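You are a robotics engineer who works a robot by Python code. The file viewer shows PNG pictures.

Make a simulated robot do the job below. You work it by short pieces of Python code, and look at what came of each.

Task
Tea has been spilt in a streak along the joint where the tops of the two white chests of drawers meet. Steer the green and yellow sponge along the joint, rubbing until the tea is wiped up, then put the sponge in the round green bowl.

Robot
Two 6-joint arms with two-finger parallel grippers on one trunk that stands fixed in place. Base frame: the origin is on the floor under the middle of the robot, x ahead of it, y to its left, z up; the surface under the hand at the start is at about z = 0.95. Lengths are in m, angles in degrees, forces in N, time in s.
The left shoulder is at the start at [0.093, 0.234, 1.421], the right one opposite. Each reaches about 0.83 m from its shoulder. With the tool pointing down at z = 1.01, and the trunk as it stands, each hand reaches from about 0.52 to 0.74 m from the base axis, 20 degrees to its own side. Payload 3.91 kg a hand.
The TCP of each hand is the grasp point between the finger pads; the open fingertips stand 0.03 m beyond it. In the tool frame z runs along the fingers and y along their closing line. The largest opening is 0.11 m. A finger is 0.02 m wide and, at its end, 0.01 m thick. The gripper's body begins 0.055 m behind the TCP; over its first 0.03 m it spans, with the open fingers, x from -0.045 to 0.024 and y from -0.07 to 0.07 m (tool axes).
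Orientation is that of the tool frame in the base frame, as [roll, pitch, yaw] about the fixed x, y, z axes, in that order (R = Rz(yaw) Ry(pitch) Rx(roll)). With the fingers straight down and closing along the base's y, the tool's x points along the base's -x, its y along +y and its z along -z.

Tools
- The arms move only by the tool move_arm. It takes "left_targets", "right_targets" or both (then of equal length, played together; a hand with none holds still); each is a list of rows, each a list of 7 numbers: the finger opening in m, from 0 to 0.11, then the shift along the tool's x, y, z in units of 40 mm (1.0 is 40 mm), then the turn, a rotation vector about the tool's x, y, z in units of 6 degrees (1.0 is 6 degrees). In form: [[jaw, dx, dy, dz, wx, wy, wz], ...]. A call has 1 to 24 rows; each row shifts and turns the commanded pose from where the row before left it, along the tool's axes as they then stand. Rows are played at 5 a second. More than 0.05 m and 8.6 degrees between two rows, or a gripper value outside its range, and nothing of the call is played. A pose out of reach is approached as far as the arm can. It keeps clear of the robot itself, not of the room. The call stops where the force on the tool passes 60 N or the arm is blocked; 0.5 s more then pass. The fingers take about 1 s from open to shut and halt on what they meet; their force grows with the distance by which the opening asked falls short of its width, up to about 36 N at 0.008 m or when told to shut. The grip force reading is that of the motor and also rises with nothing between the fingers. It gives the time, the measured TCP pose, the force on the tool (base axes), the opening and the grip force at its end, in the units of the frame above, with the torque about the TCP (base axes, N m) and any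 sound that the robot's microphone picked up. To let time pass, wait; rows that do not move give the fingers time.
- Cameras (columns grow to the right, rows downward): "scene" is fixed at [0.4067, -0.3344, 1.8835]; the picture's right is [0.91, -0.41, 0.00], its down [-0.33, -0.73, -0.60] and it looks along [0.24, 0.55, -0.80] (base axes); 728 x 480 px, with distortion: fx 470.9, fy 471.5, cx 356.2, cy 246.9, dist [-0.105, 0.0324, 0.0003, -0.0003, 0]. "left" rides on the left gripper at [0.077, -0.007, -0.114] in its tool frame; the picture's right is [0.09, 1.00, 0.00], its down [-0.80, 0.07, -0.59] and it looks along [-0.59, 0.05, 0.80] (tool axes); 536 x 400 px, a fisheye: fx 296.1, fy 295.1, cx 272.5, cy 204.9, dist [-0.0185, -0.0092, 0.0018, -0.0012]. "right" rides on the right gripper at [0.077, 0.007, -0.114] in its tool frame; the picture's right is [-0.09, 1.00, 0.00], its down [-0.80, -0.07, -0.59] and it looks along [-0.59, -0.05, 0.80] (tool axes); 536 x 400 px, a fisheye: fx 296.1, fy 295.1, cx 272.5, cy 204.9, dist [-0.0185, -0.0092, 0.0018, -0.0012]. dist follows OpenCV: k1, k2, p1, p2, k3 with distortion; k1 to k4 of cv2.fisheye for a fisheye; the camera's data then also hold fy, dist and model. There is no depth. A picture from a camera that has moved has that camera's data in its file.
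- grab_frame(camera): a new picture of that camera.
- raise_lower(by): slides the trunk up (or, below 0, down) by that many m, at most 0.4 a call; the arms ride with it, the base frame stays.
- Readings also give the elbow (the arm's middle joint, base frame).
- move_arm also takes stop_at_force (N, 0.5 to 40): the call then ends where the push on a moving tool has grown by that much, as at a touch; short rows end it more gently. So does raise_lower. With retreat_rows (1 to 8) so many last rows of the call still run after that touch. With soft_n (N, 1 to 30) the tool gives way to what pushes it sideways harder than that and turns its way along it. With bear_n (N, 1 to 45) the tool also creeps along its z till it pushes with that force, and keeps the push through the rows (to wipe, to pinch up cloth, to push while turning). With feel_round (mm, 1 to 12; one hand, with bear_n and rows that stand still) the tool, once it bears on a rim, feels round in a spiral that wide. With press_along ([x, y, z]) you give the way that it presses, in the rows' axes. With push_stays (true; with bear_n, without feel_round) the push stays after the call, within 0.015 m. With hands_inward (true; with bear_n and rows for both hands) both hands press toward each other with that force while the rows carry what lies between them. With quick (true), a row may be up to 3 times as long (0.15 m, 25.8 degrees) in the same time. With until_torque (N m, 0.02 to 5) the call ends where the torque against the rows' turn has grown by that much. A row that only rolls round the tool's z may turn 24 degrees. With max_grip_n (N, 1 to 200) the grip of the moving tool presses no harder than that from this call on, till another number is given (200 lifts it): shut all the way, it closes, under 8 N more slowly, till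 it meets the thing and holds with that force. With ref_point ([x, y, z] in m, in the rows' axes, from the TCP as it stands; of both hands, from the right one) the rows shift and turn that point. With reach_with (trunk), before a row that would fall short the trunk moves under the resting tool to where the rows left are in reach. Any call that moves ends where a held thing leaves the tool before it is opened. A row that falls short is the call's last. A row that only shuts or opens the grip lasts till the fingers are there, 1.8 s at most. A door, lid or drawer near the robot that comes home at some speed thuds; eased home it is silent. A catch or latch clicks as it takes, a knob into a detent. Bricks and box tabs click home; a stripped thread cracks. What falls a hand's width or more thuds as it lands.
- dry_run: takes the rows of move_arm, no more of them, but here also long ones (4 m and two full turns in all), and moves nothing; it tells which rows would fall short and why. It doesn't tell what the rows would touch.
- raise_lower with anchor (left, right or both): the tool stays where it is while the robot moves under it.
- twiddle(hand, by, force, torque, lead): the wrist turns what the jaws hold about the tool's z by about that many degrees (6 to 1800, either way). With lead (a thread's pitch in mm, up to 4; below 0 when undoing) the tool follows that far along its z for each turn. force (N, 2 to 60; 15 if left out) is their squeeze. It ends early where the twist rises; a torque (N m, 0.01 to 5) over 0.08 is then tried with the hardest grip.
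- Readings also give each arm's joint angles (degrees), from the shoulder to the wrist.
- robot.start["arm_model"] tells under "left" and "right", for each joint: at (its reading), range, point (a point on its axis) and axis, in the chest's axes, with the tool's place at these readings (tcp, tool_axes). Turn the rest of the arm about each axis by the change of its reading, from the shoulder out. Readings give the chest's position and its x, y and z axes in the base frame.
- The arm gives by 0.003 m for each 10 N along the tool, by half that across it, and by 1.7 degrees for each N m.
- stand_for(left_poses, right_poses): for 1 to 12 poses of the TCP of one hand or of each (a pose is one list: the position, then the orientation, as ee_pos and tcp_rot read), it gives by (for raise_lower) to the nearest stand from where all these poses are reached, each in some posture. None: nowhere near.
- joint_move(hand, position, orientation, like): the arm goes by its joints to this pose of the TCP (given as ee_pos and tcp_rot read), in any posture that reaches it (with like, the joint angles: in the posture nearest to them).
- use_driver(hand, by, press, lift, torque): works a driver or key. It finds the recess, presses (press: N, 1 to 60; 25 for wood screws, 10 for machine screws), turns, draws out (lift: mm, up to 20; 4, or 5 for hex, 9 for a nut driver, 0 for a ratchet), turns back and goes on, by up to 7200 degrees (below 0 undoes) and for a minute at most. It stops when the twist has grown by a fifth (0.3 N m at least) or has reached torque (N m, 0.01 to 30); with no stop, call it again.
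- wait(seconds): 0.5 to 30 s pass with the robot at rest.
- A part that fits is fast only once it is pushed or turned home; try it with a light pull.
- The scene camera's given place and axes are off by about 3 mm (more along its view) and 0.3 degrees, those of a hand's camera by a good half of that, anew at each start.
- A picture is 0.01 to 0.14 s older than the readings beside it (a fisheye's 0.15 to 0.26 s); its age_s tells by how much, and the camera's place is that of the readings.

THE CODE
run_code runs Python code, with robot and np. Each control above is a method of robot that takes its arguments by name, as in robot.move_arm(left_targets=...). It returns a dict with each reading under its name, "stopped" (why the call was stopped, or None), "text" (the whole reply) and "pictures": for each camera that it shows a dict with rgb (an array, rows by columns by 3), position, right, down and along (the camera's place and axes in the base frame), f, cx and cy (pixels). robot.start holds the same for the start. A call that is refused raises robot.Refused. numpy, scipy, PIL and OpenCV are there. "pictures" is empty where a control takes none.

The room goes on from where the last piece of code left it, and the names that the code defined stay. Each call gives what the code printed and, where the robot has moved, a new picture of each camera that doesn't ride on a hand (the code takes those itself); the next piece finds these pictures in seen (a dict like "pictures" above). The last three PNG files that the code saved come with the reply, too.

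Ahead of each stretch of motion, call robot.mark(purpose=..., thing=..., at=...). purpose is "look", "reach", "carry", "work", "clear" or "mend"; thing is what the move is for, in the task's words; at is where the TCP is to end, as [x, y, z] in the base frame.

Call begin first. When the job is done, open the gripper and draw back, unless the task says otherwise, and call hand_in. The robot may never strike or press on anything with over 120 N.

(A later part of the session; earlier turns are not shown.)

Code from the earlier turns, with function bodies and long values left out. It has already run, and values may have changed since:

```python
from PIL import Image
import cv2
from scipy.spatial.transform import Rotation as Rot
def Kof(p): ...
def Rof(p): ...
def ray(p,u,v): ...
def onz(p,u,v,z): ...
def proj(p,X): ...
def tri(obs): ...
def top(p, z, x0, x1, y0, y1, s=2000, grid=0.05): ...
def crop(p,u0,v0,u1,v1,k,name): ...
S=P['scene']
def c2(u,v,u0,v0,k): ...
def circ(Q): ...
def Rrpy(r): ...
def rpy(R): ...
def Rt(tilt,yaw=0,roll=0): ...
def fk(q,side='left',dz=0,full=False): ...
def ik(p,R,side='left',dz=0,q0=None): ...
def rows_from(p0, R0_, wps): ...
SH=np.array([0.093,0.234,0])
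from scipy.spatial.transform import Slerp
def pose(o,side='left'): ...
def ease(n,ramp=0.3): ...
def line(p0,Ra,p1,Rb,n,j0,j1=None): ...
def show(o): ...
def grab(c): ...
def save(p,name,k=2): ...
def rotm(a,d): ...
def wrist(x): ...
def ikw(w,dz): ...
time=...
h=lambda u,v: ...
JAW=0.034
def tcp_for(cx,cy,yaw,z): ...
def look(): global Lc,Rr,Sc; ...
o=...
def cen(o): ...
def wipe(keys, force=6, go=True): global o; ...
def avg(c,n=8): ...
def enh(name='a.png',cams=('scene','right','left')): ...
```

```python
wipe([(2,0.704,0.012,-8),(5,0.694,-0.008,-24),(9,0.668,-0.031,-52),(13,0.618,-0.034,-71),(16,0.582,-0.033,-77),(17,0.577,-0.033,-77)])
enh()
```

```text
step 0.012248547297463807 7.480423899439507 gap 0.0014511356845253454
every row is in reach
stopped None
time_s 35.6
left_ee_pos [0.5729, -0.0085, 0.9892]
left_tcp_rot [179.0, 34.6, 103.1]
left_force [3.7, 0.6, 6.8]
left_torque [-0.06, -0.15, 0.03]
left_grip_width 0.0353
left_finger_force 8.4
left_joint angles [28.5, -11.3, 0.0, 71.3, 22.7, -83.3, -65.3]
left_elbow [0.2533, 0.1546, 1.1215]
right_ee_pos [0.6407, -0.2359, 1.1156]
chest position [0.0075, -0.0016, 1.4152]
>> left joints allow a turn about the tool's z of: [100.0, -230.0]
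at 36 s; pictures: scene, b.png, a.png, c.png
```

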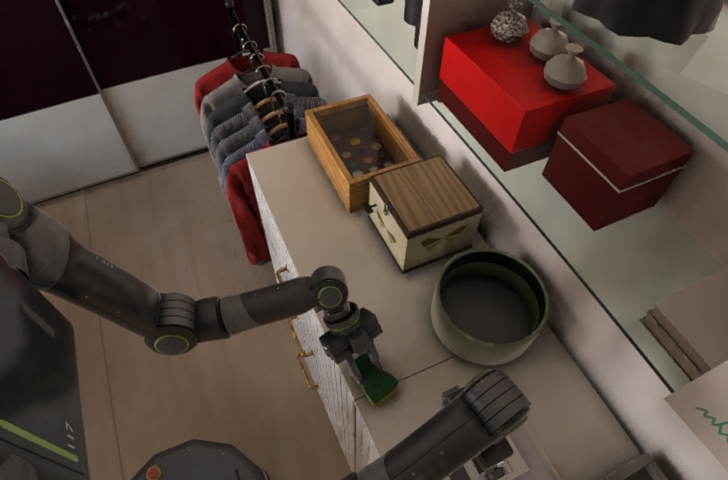

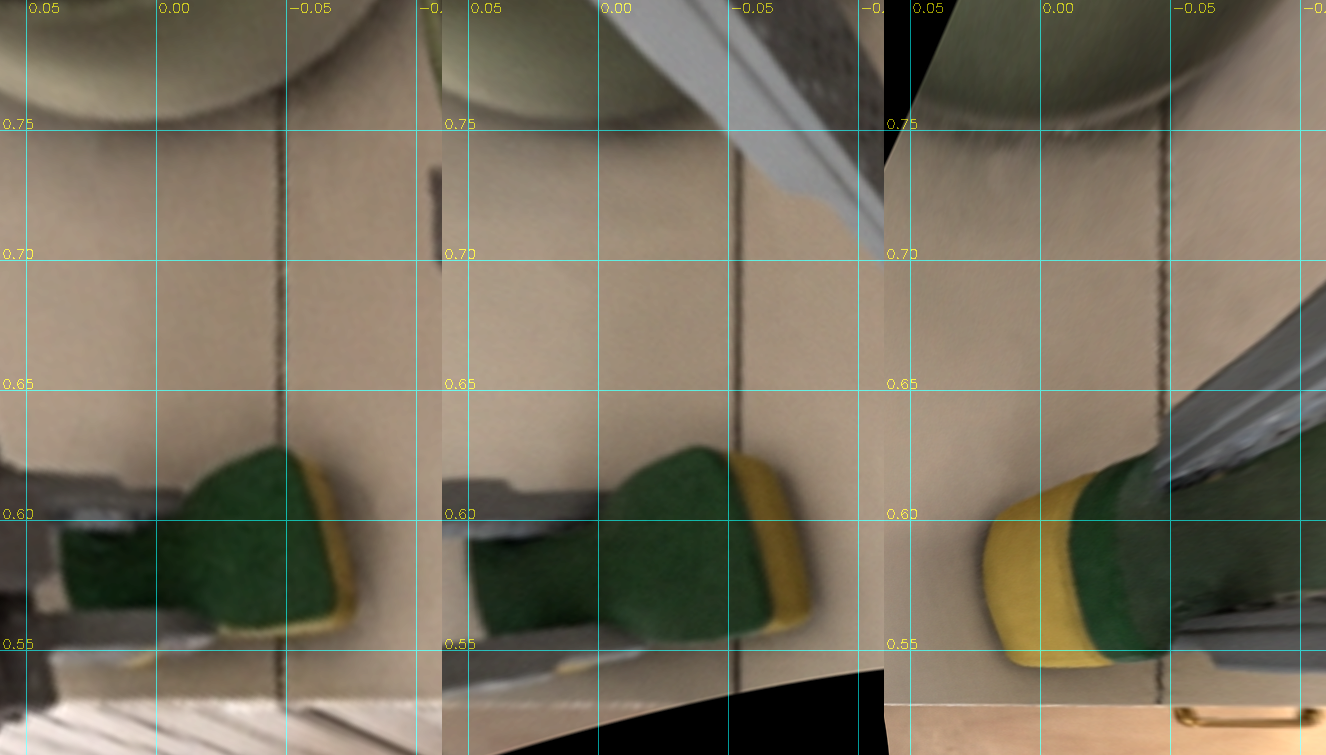

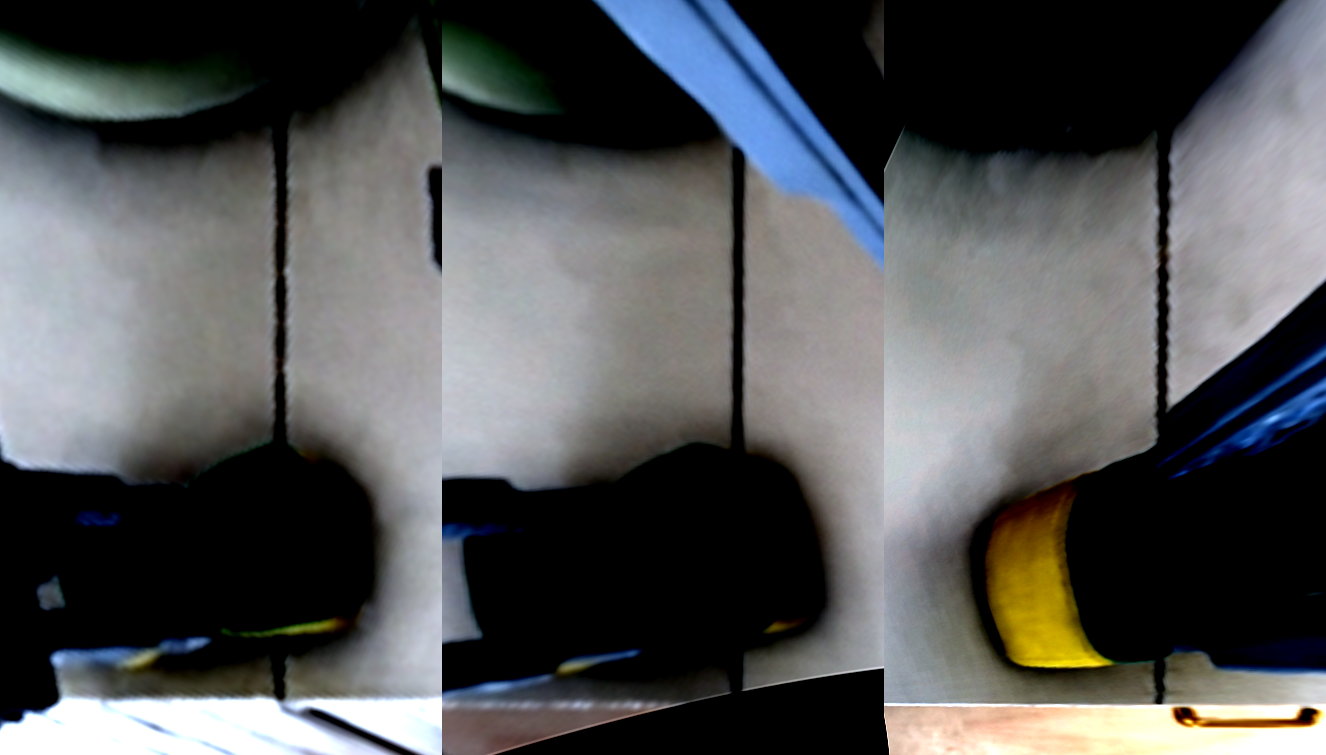

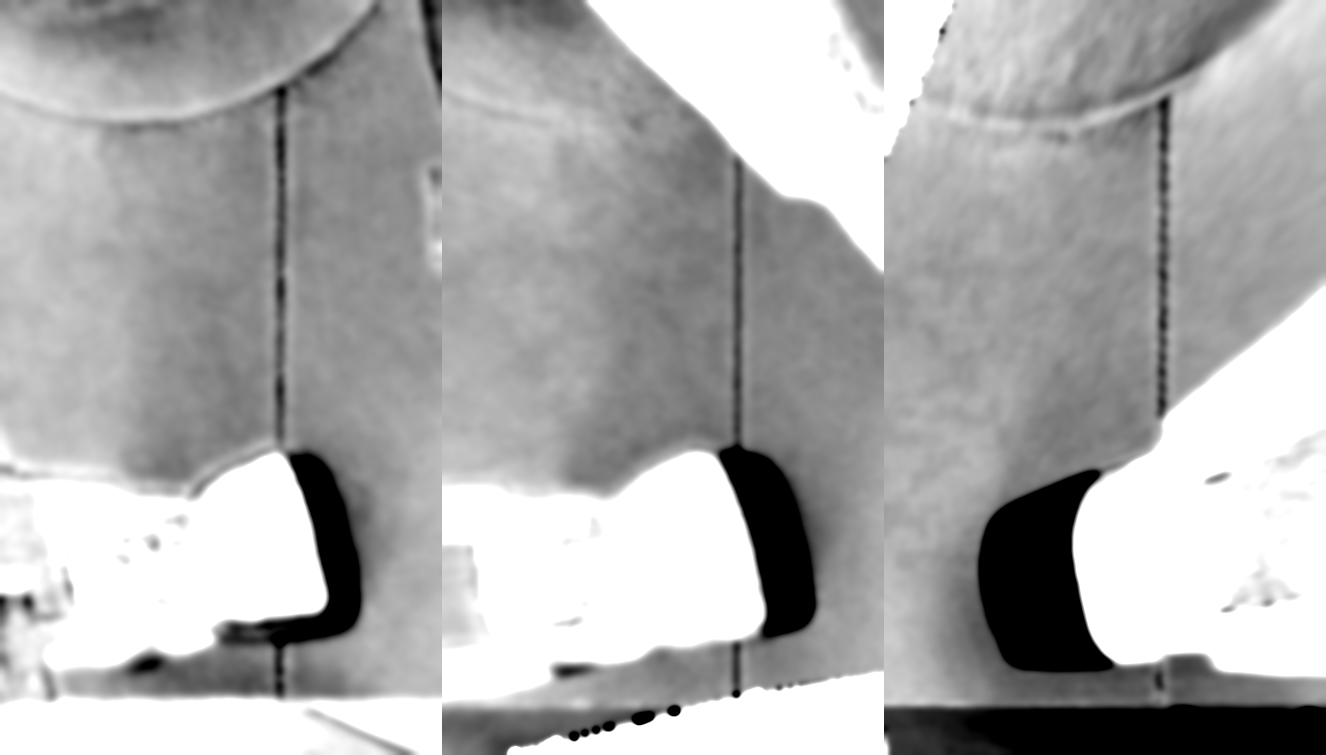

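```python
BC=np.array([0.870,0.001])
def box(x0,x1,y0,y1,z0,z1,s=0.004):
    g=[np.linspace(a,b,max(2,int((b-a)/s)+1)) for a,b in ((x0,x1),(y0,y1),(z0,z1))]
    return np.stack(np.meshgrid(*g),-1).reshape(-1,3)
def grip_pts(j):
    f=np.vstack([box(-.01,.01,j/2,j/2+.01,0,.03),box(-.012,.012,j/2,j/2+.016,-.06,0.005)])
    return dict(f=np.vstack([f,f*[1,-1,1]]),b=np.vstack([box(0,.024,-.057,.057,-.085,-.055),box(0,.03,-.055,.055,-.125,-.08)]),c=box(.03,.10,-.03,.02,-.15,-.10))
Rg=Rt(35)
SP=box(-0.026,0.072,-.032,.032,-.043,-.011)@Rg
def clear(pts,p,R):
    W=pts@R.T+p;rad=np.hypot(*(W[:,:2]-BC).T)
    return np.min(np.hypot(np.maximum(np.abs(rad-0.113)-0.005,0),np.maximum(W[:,2]-1.048,0)))
GP=grip_pts(0.074)
ang=np.degrees(np.arctan2(BC[1]-0.234,BC[0]-0.093));ur=np.array([np.cos(np.radians(ang)),np.sin(np.radians(ang)),0]);print(ang)
for tilt,r in [(25,0.718),(28,0.725),(30,0.731),(32,0.736),(35,0.744),(38,0.752),(42,0.762)]:
    for z in (1.02,1.025,1.03,1.035):
        p=SH+r*ur+[0,0,z];R=Rt(tilt,ang)
        q,e=ikw(p-0.19*R[:,2],-0.17)
        W=SP@R.T+p
        print(tilt,r,z,'elbow',q[2].round(),{k:round(clear(v,p,R),4) for k,v in GP.items()},'sp',round(clear(SP,p,R),4),'low',W[:,2].min().round(3))
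```

```text
-16.69247888043986
25 0.718 1.02 elbow 23.0 {'f': np.float64(0.0), 'b': np.float64(0.0192), 'c': np.float64(0.067)} sp 0.0 low 0.965
25 0.718 1.025 elbow 23.0 {'f': np.float64(0.0), 'b': np.float64(0.0237), 'c': np.float64(0.0708)} sp 0.0 low 0.97
25 0.718 1.03 elbow 24.0 {'f': np.float64(0.0), 'b': np.float64(0.0282), 'c': np.float64(0.0747)} sp 0.0 low 0.975
25 0.718 1.035 elbow 24.0 {'f': np.float64(0.0), 'b': np.float64(0.0327), 'c': np.float64(0.0788)} sp 0.0 low 0.98
28 0.725 1.02 elbow 24.0 {'f': np.float64(0.0), 'b': np.float64(0.0154), 'c': np.float64(0.0622)} sp 0.0 low 0.969
28 0.725 1.025 elbow 25.0 {'f': np.float64(0.0), 'b': np.float64(0.0198), 'c': np.float64(0.066)} sp 0.0 low 0.974
28 0.725 1.03 elbow 26.0 {'f': np.float64(0.0), 'b': np.float64(0.0242), 'c': np.float64(0.0699)} sp 0.0 low 0.979
28 0.725 1.035 elbow 26.0 {'f': np.float64(0.0), 'b': np.float64(0.0287), 'c': np.float64(0.074)} sp 0.0 low 0.984
30 0.731 1.02 elbow 24.0 {'f': np.float64(0.0), 'b': np.float64(0.0119), 'c': np.float64(0.0579)} sp 0.0 low 0.971
30 0.731 1.025 elbow 24.0 {'f': np.float64(0.0), 'b': np.float64(0.0162), 'c': np.float64(0.0618)} sp 0.0 low 0.976
30 0.731 1.03 elbow 25.0 {'f': np.float64(0.0), 'b': np.float64(0.0205), 'c': np.float64(0.0658)} sp 0.0 low 0.981
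30 0.731 1.035 elbow 26.0 {'f': np.float64(0.0), 'b': np.float64(0.0249), 'c': np.float64(0.0699)} sp 0.0 low 0.986
32 0.736 1.02 elbow 24.0 {'f': np.float64(0.0), 'b': np.float64(0.0087), 'c': np.float64(0.0542)} sp 0.0 low 0.973
32 0.736 1.025 elbow 25.0 {'f': np.float64(0.0), 'b': np.float64(0.0128), 'c': np.float64(0.0581)} sp 0.0 low 0.978
32 0.736 1.03 elbow 25.0 {'f': np.float64(0.0), 'b': np.float64(0.0173), 'c': np.float64(0.0621)} sp 0.0 low 0.983
32 0.736 1.035 elbow 26.0 {'f': np.float64(0.0), 'b': np.float64(0.022), 'c': np.float64(0.0663)} sp 0.0 low 0.988
35 0.744 1.02 elbow 23.0 {'f': np.float64(0.0), 'b': np.float64(0.0033), 'c': np.float64(0.0481)} sp 0.0095 low 0.977
35 0.744 1.025 elbow 24.0 {'f': np.float64(0.0), 'b': np.float64(0.0083), 'c': np.float64(0.052)} sp 0.0095 low 0.982
35 0.744 1.03 elbow 25.0 {'f': np.float64(0.001), 'b': np.float64(0.0133), 'c': np.float64(0.0561)} sp 0.0095 low 0.987
35 0.744 1.035 elbow 26.0 {'f': np.float64(0.0029), 'b': np.float64(0.0183), 'c': np.float64(0.0602)} sp 0.0095 low 0.992
38 0.752 1.02 elbow 22.0 {'f': np.float64(0.0), 'b': np.float64(0.0006), 'c': np.float64(0.0417)} sp 0.0176 low 0.976
38 0.752 1.025 elbow 23.0 {'f': np.float64(0.0013), 'b': np.float64(0.0056), 'c': np.float64(0.0457)} sp 0.0176 low 0.981
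38 0.752 1.03 elbow 24.0 {'f': np.float64(0.0041), 'b': np.float64(0.0106), 'c': np.float64(0.0496)} sp 0.0176 low 0.986
38 0.752 1.035 elbow 25.0 {'f': np.float64(0.0069), 'b': np.float64(0.0156), 'c': np.float64(0.0535)} sp 0.0176 low 0.991
42 0.762 1.02 elbow 21.0 {'f': np.float64(0.0028), 'b': np.float64(0.0), 'c': np.float64(0.0332)} sp 0.0277 low 0.974
42 0.762 1.025 elbow 22.0 {'f': np.float64(0.0057), 'b': np.float64(0.0018), 'c': np.float64(0.0369)} sp 0.0277 low 0.979
42 0.762 1.03 elbow 23.0 {'f': np.float64(0.0087), 'b': np.float64(0.0068), 'c': np.float64(0.0406)} sp 0.0277 low 0.984
42 0.762 1.035 elbow 24.0 {'f': np.float64(0.0117), 'b': np.float64(0.0118), 'c': np.float64(0.0443)} sp 0.0277 low 0.989
at 36 s; pictures: none, as the robot has not moved
```

```python
def bez(pts,s):
    P_=[np.array(p,float) for p in pts]
    while len(P_)>1: P_=[a+(b-a)*s for a,b in zip(P_[:-1],P_[1:])]
    return P_[0]
def curve(pts,Ra,Rb,n,j0,j1=None,rs=lambda s:s):
    j1=j0 if j1 is None else j1
    sl=Slerp([0,1],Rot.from_matrix([Ra,Rb]))
    return [(bez(pts,s),sl(float(np.clip(rs(s),0,1))).as_matrix(),j0+(j1-j0)*s) for s in ease(n)]
p0,Rc=pose(o);pr,Rr_=pose(o,'right')
p1=SH+0.72*ur+[0,0,1.125];R1=Rt(41,ang)
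wps=curve([p0,p0+[0,0,0.09],[0.66,0.01,1.13],p1],Rc,R1,14,JAW,rs=lambda s:(s-0.05)/0.95)
print([round(min(clear(SP,p,R),*[clear(v,p,R) for v in GP.values()]),3) for p,R,_ in wps])
lt=rows_from(p0,Rc,wps);rt=rows_from(pr,Rr_,line(pr,Rr_,[0.65,-0.255,1.275],Rt(38),14,0.11))
print(max(np.linalg.norm(r[4:]) for r in lt)*6)
d=robot.dry_run(left_targets=lt,right_targets=rt)['text'];print(d)
REL=SH+0.76*ur+[0,0,1.031]
if d.startswith('every'):
    robot.mark(purpose='carry',thing='green and yellow sponge to the round green bowl',at=REL.tolist())
    o=robot.move_arm(left_targets=lt,right_targets=rt);show(o);look()
```

```text
[np.float64(0.125), np.float64(0.124), np.float64(0.121), np.float64(0.115), np.float64(0.098), np.float64(0.075), np.float64(0.05), np.float64(0.028), np.float64(0.028), np.float64(0.033), np.float64(0.034), np.float64(0.033), np.float64(0.032), np.float64(0.032)]
6.176873690844735
every row is in reach
stopped None
time_s 39.5
left_ee_pos [0.783, 0.0271, 1.1174]
left_tcp_rot [-179.7, 40.3, 163.3]
left_force [0.1, 0.1, -0.3]
left_torque [0.0, 0.01, 0.0]
left_grip_width 0.0349
left_finger_force 6.9
left_joint angles [57.9, -6.3, 0.0, 43.8, 2.2, -58.3, 1.2]
left_elbow [0.3829, 0.1538, 1.2385]
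right_ee_pos [0.6487, -0.2538, 1.2762]
chest position [0.0072, -0.0019, 1.4152]
>> left joints allow a turn about the tool's z of: [170.0, -170.0]
>> right joints allow a turn about the tool's z of: [150.0, -180.0]
at 40 s; pictures: scene, a.png, b.png
```

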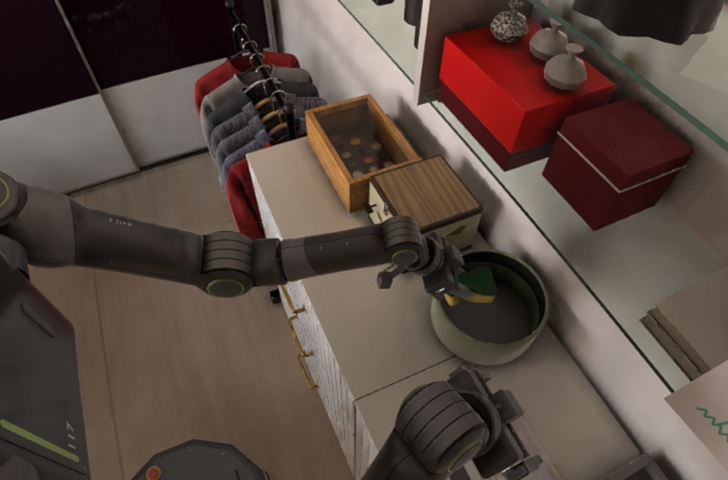

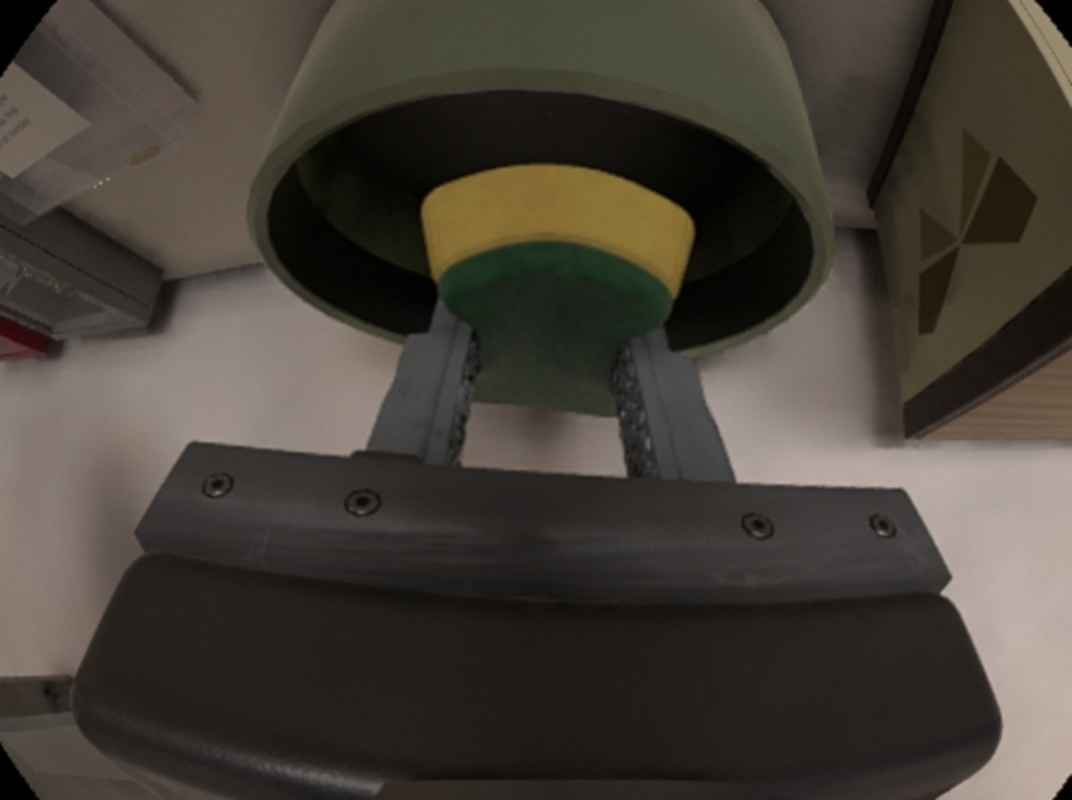

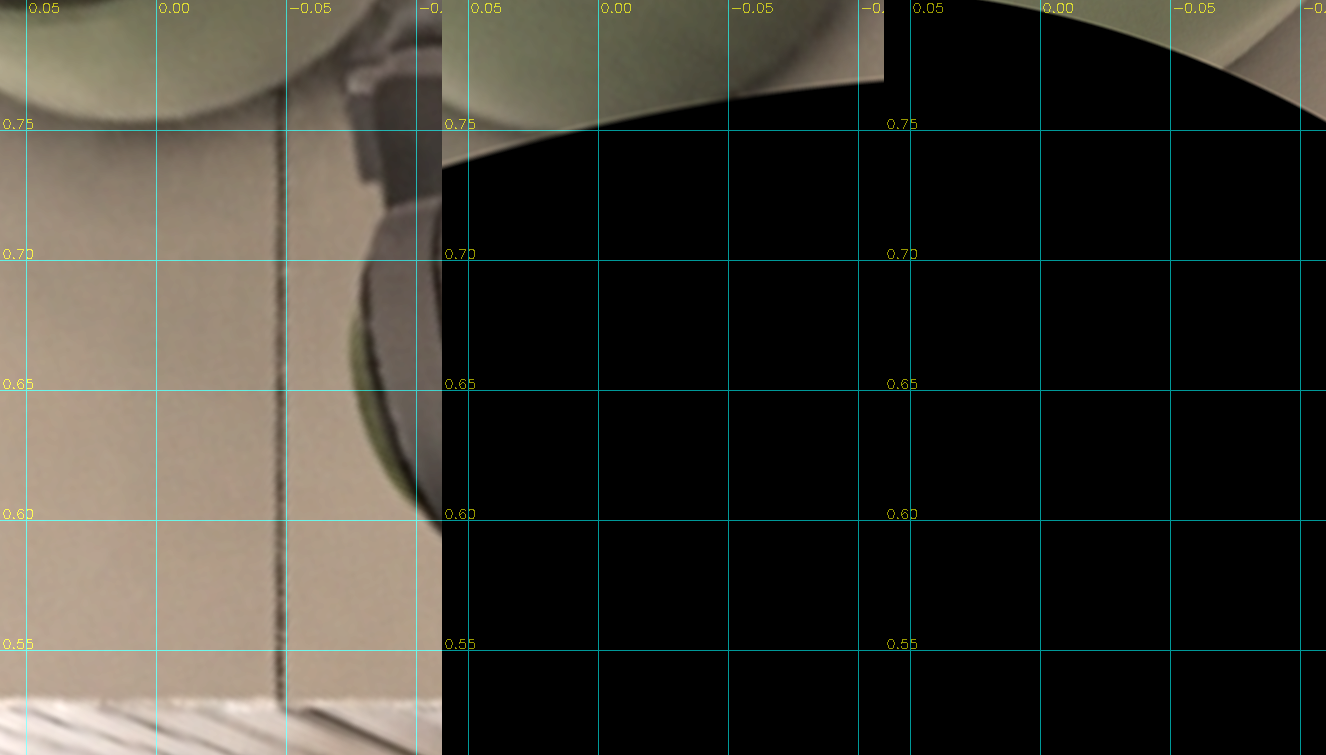

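```python
inn2=[(268,215),(285,170),(340,128),(420,100),(520,89),(620,101),(710,133),(780,183),(812,240),(795,290),(740,332),(290,275),(350,315),(395,333)]
for z in (1.04,1.045,1.05): print(z,circ(np.array([onz(Lc,*h(u,v),z) for u,v in inn2])))
t=top(avg('scene'),0.951,0.51,0.80,-0.11,0.12,2600,0);md=np.median(t[200:650,:400].reshape(-1,3),0)
Image.fromarray(np.clip((t/md-1)*450+140,0,255).astype(np.uint8)).save('c.png')
robot.mark(purpose='carry',thing='green and yellow sponge to the round green bowl',at=REL.tolist())
o=robot.raise_lower(by=-0.18,anchor='left');show(o);print(o['right_force'])
time.sleep(0.25);Lc=grab('left');save(Lc,'a.png')
```

```text
1.04 (array([ 0.8793, -0.0037,  0.1166]), np.float64(0.0006))
1.045 (array([ 0.8695, -0.0009,  0.1115]), np.float64(0.0005))
1.05 (array([0.8597, 0.0019, 0.1064]), np.float64(0.0005))
stopped None
time_s 42.8
left_ee_pos [0.782, 0.0266, 1.1201]
left_tcp_rot [-179.8, 40.2, 163.4]
left_force [-0.6, -0.1, -0.2]
left_torque [-0.01, 0.0, -0.02]
left_grip_width 0.0349
left_finger_force 6.9
left_joint angles [70.4, -2.9, 0.0, 55.2, 6.6, -81.5, 4.0]
left_elbow [0.4192, 0.1561, 1.1337]
right_ee_pos [0.6482, -0.252, 1.0972]
chest position [0.0071, 0.0003, 1.2365]
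[-0.4, 0.2, -0.9]
at 43 s; pictures: scene, c.png, a.png
```

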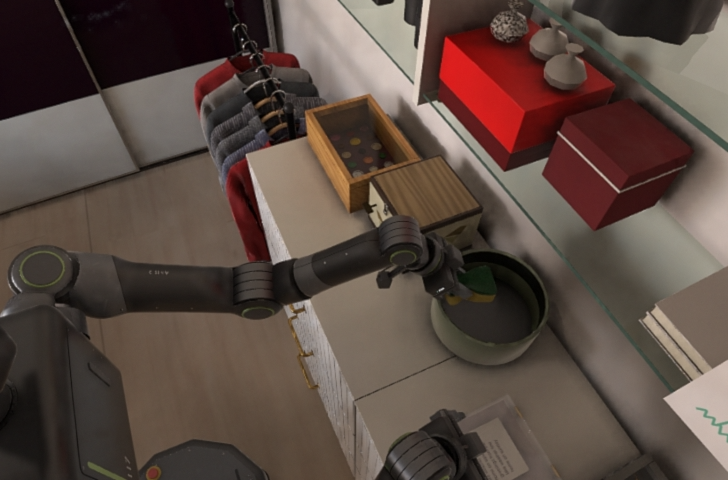

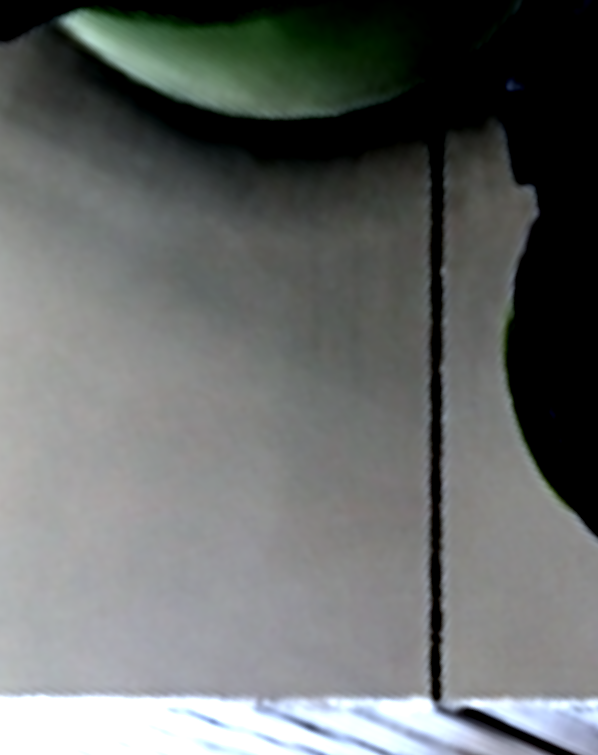

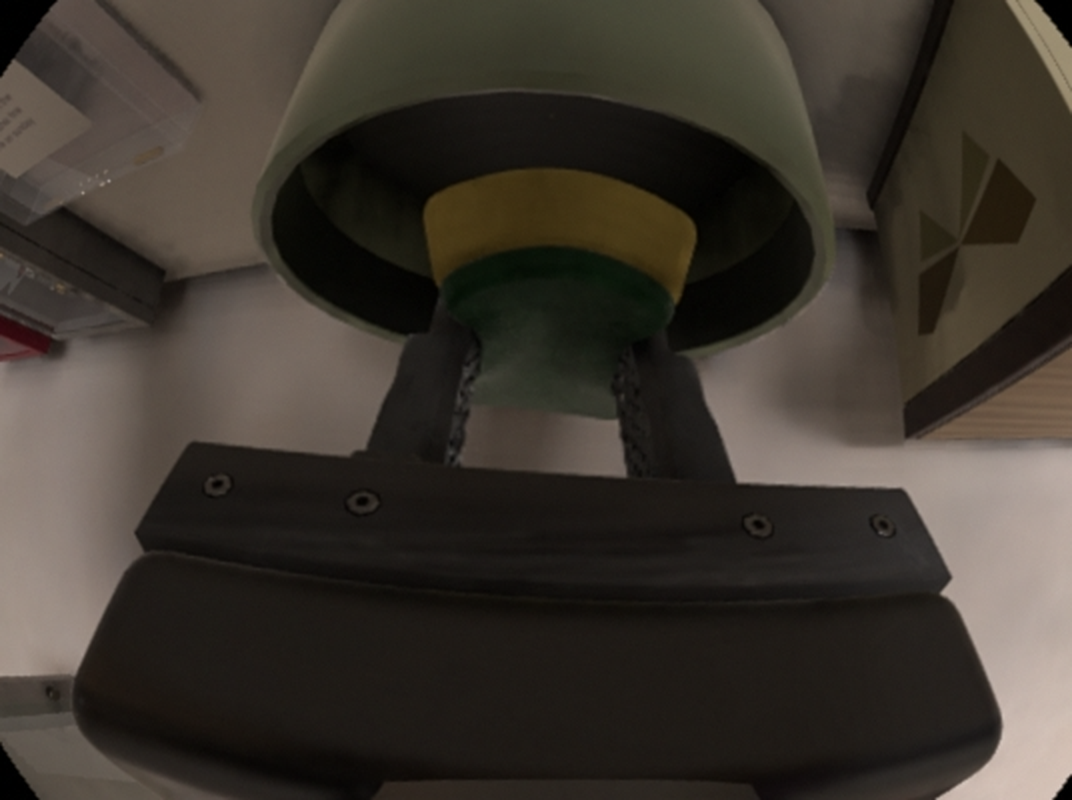

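```python
BC=np.array([0.8685,-0.0005])
p0,Rc=pose(o)
REL=SH+0.762*ur+[0,-0.001,1.029];R1=Rt(40.5,ang)
wps=curve([p0,REL+[0,0,0.08],REL+[0,0,0.04],REL],Rc,R1,9,JAW)
print([round(min(clear(SP,p,R),*[clear(v,p,R) for v in GP.values()]),3) for p,R,_ in wps],ik(REL,R1,dz=-0.179))
lt=rows_from(p0,Rc,wps)
d=robot.dry_run(left_targets=lt)['text'];print(d)
if d.startswith('every'):
    robot.mark(purpose='carry',thing='green and yellow sponge to the round green bowl',at=REL.tolist())
    o=robot.move_arm(left_targets=lt);show(o)
    time.sleep(0.25);Lc=grab('left');save(Lc,'a.png');crop(grab('scene'),380,220,560,380,5,'b.png')
    p,R=pose(o);print({k:round(clear(v,p,R),4) for k,v in GP.items()})
```

```text
[np.float64(0.026), np.float64(0.022), np.float64(0.02), np.float64(0.023), np.float64(0.027), np.float64(0.027), np.float64(0.018), np.float64(0.012), np.float64(0.007)] (array([ 78.1,  -3.7,   0. ,  19.2,   8.5, -53. ,   2.2]), 0.0)
every row is in reach
stopped None
time_s 45.0
left_ee_pos [0.8257, 0.015, 1.0274]
left_tcp_rot [-179.6, 40.6, 163.4]
left_force [0.6, -0.4, -0.3]
left_torque [0.01, 0.01, -0.02]
left_grip_width 0.0349
left_finger_force 7.0
left_joint angles [76.6, -3.6, 0.0, 22.7, 8.3, -54.7, 2.2]
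left_elbow [0.4266, 0.1397, 1.1661]
right_ee_pos [0.6483, -0.2545, 1.0974]
chest position [0.0072, 0.0002, 1.2365]
>> left joints allow a turn about the tool's z of: [170.0, -170.0]
{'f': np.float64(0.0093), 'b': np.float64(0.0052), 'c': np.float64(0.0372)}
at 45 s; pictures: scene, a.png, b.png
```

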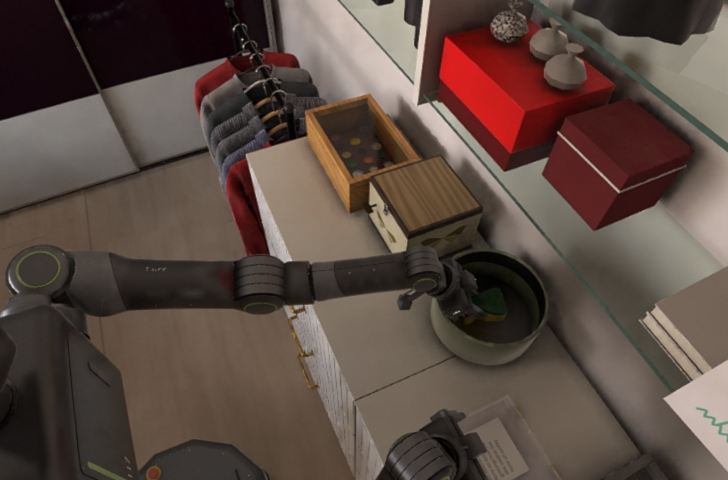

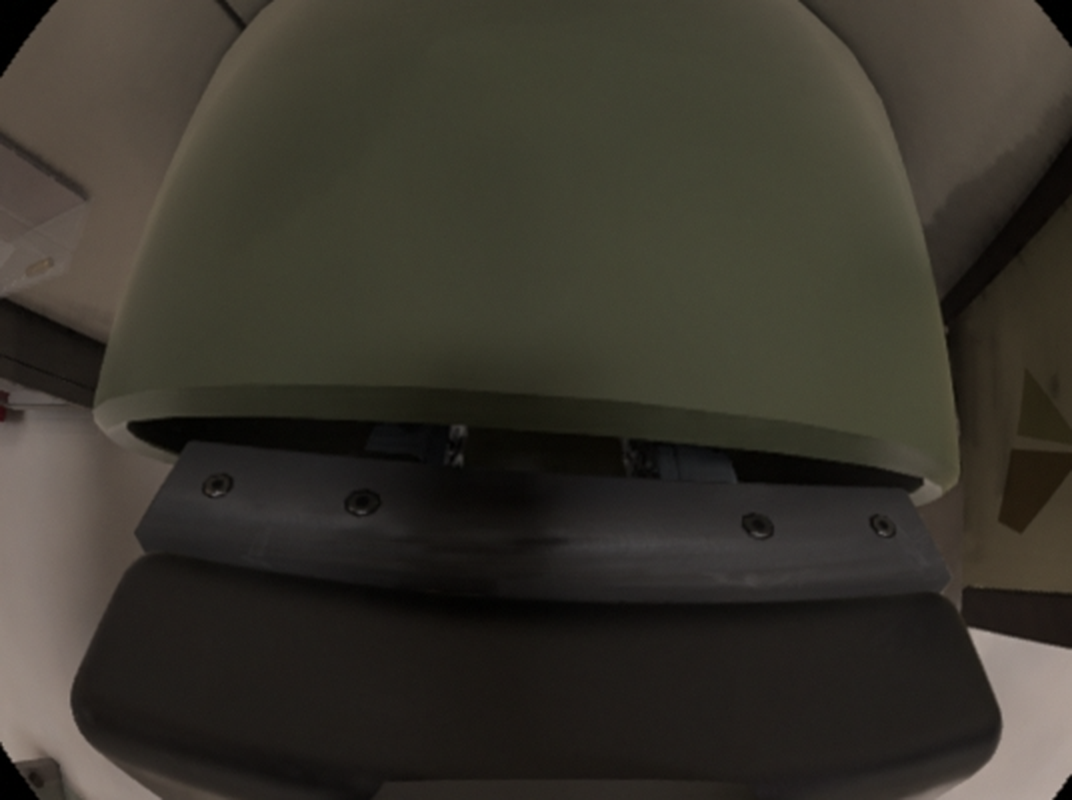

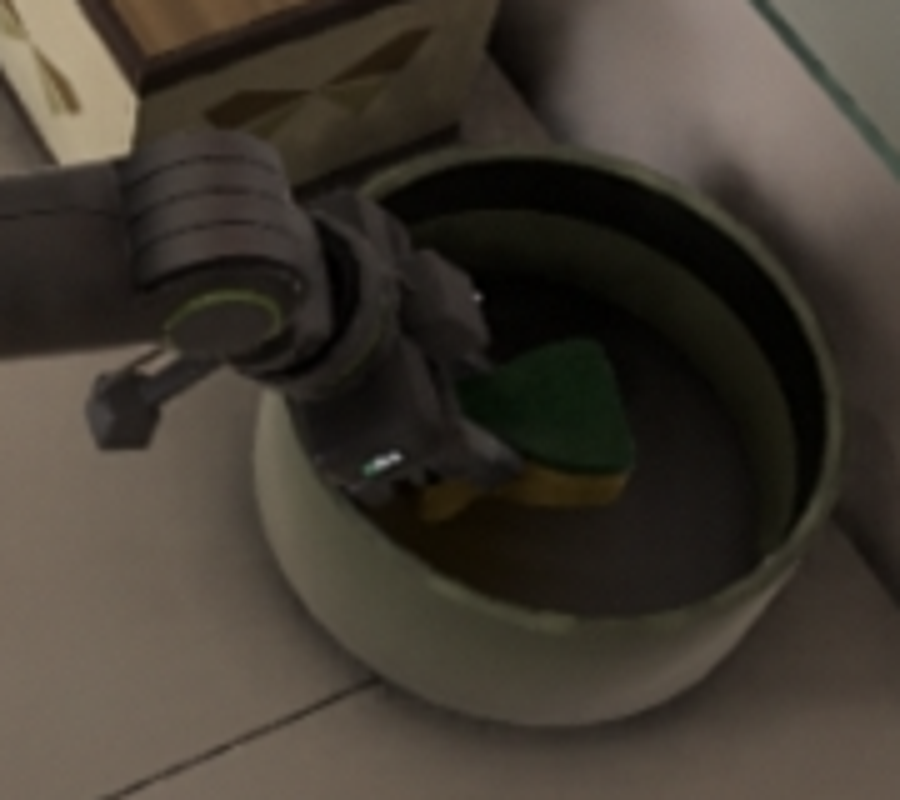

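```python
p0,Rc=pose(o)
END=np.array([0.655,0.09,1.15])
wps=[(p0,Rc,0.076),(p0,Rc,0.076)]+curve([p0,p0+[-0.015,0.005,0.09],[0.76,0.04,1.15],END],Rc,Rt(38,-12),11,0.076)
wps=[(p,R,0.076 if i<7 else min(0.11,0.076+0.009*(i-6))) for i,(p,R,j) in enumerate(wps)]
print([round(min(*[clear(v,p,R) for v in grip_pts(j).values()]),3) for p,R,j in wps])
lt=rows_from(p0,Rc,wps)
for r in lt[:2]: r[1:]=[0]*6
d=robot.dry_run(left_targets=lt)['text'];print(d)
if d.startswith('every'):
    robot.mark(purpose='clear',thing='green and yellow sponge',at=END.tolist())
    o=robot.move_arm(left_targets=lt);show(o)
    time.sleep(0.3);Lc=grab('left');save(Lc,'a.png');Sc=grab('scene');crop(Sc,345,235,565,415,5,'b.png')
    Image.fromarray(np.clip(np.abs(Sc['rgb'].astype(int)-S['rgb'])*4,0,255).astype(np.uint8)).resize((1456,960)).save('c.png')
```

```text
[np.float64(0.005), np.float64(0.005), np.float64(0.012), np.float64(0.018), np.float64(0.025), np.float64(0.032), np.float64(0.039), np.float64(0.052), np.float64(0.063), np.float64(0.081), np.float64(0.101), np.float64(0.113), np.float64(0.119)]
every row is in reach
stopped None
time_s 49.4
left_ee_pos [0.6526, 0.0887, 1.1489]
left_tcp_rot [179.4, 38.2, 167.5]
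left_force [-0.6, 0.8, 0.0]
left_torque [-0.04, -0.04, 0.0]
left_grip_width 0.1099
left_finger_force 0.1
left_joint angles [56.8, -3.3, 0.0, 97.0, 1.6, -113.0, 4.9]
left_elbow [0.385, 0.1713, 1.058]
right_ee_pos [0.6483, -0.2542, 1.0974]
chest position [0.0066, 0.0005, 1.2365]
>> left joints allow a turn about the tool's z of: [170.0, -160.0]
at 49 s; pictures: scene, a.png, b.png, c.png
```

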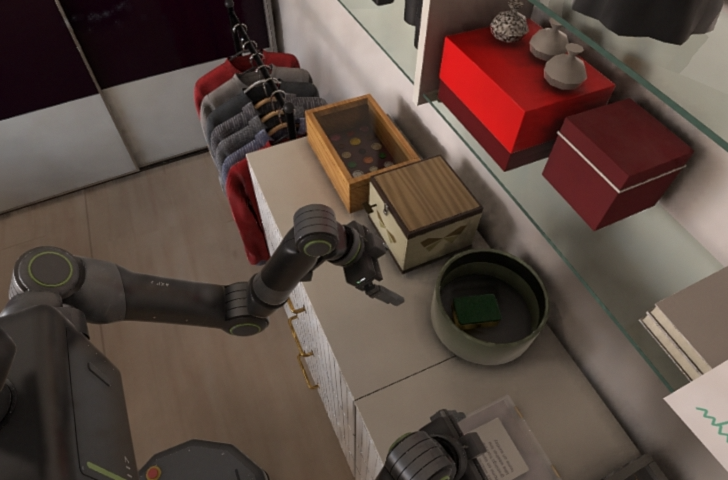

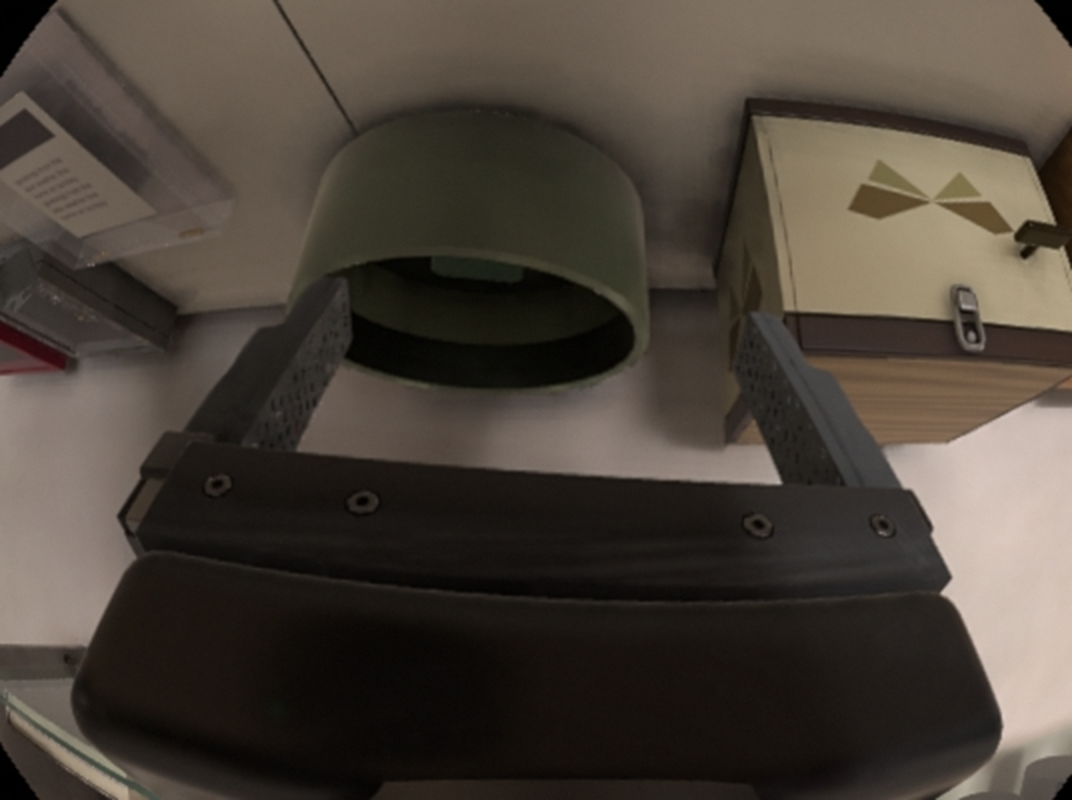

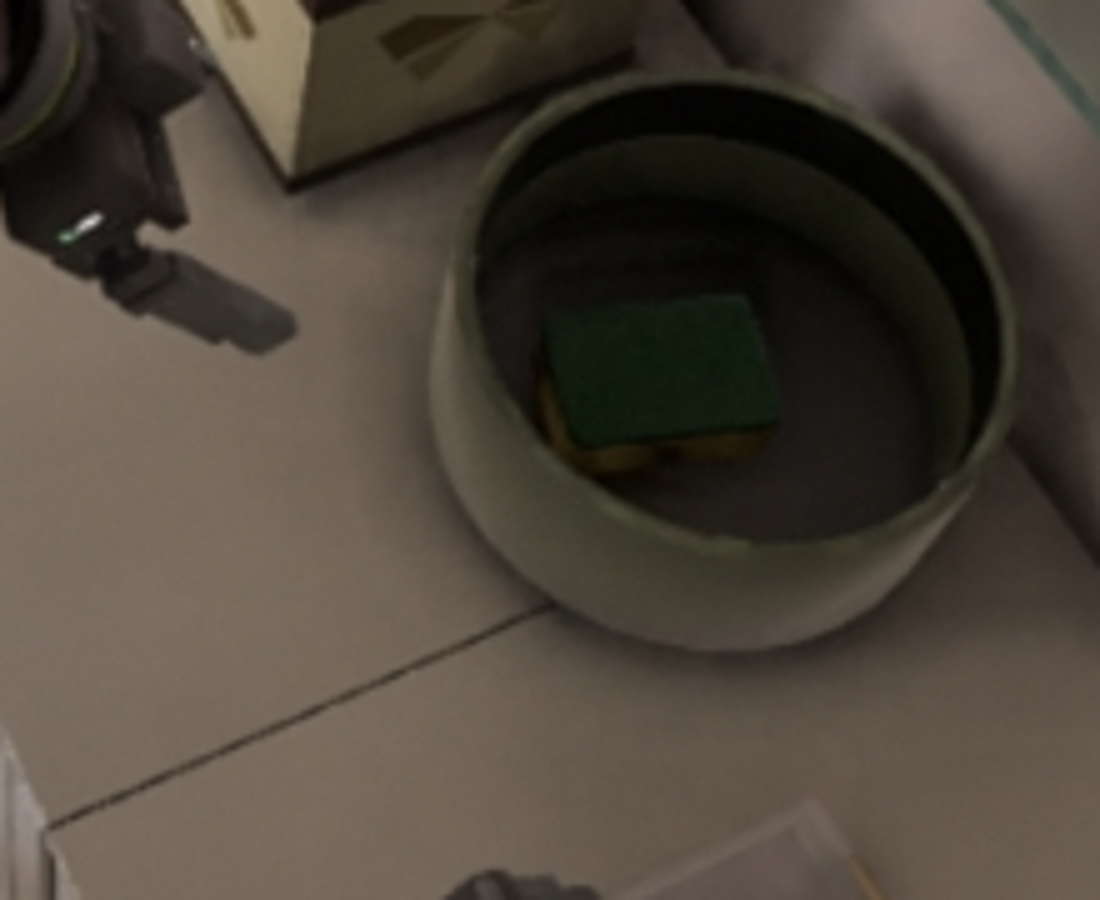

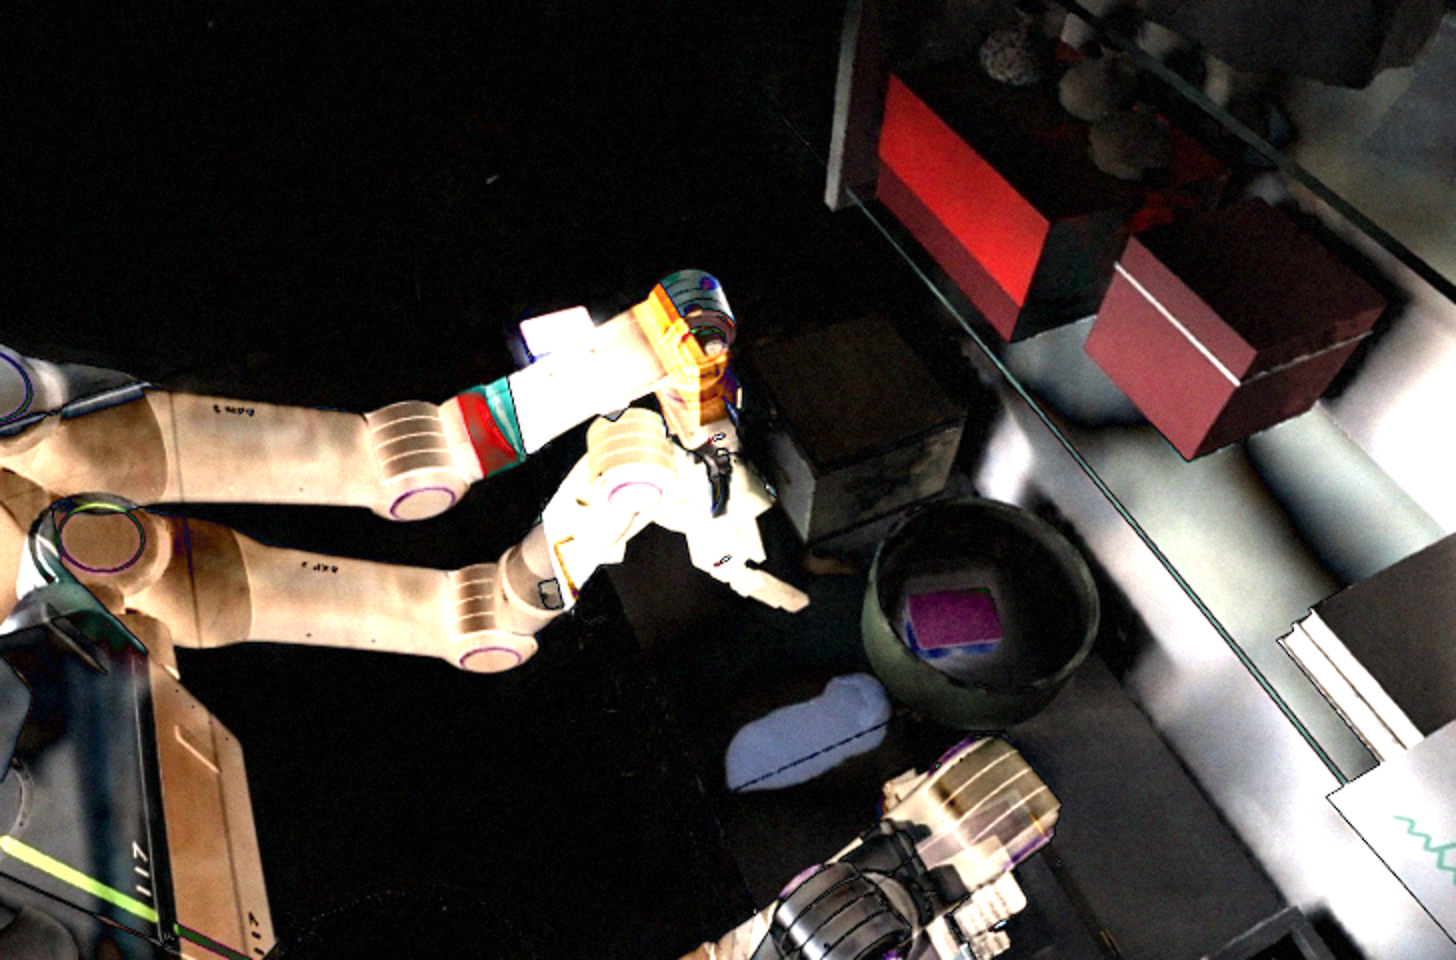

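Request:
hand_in()

```text
Handed in.
```

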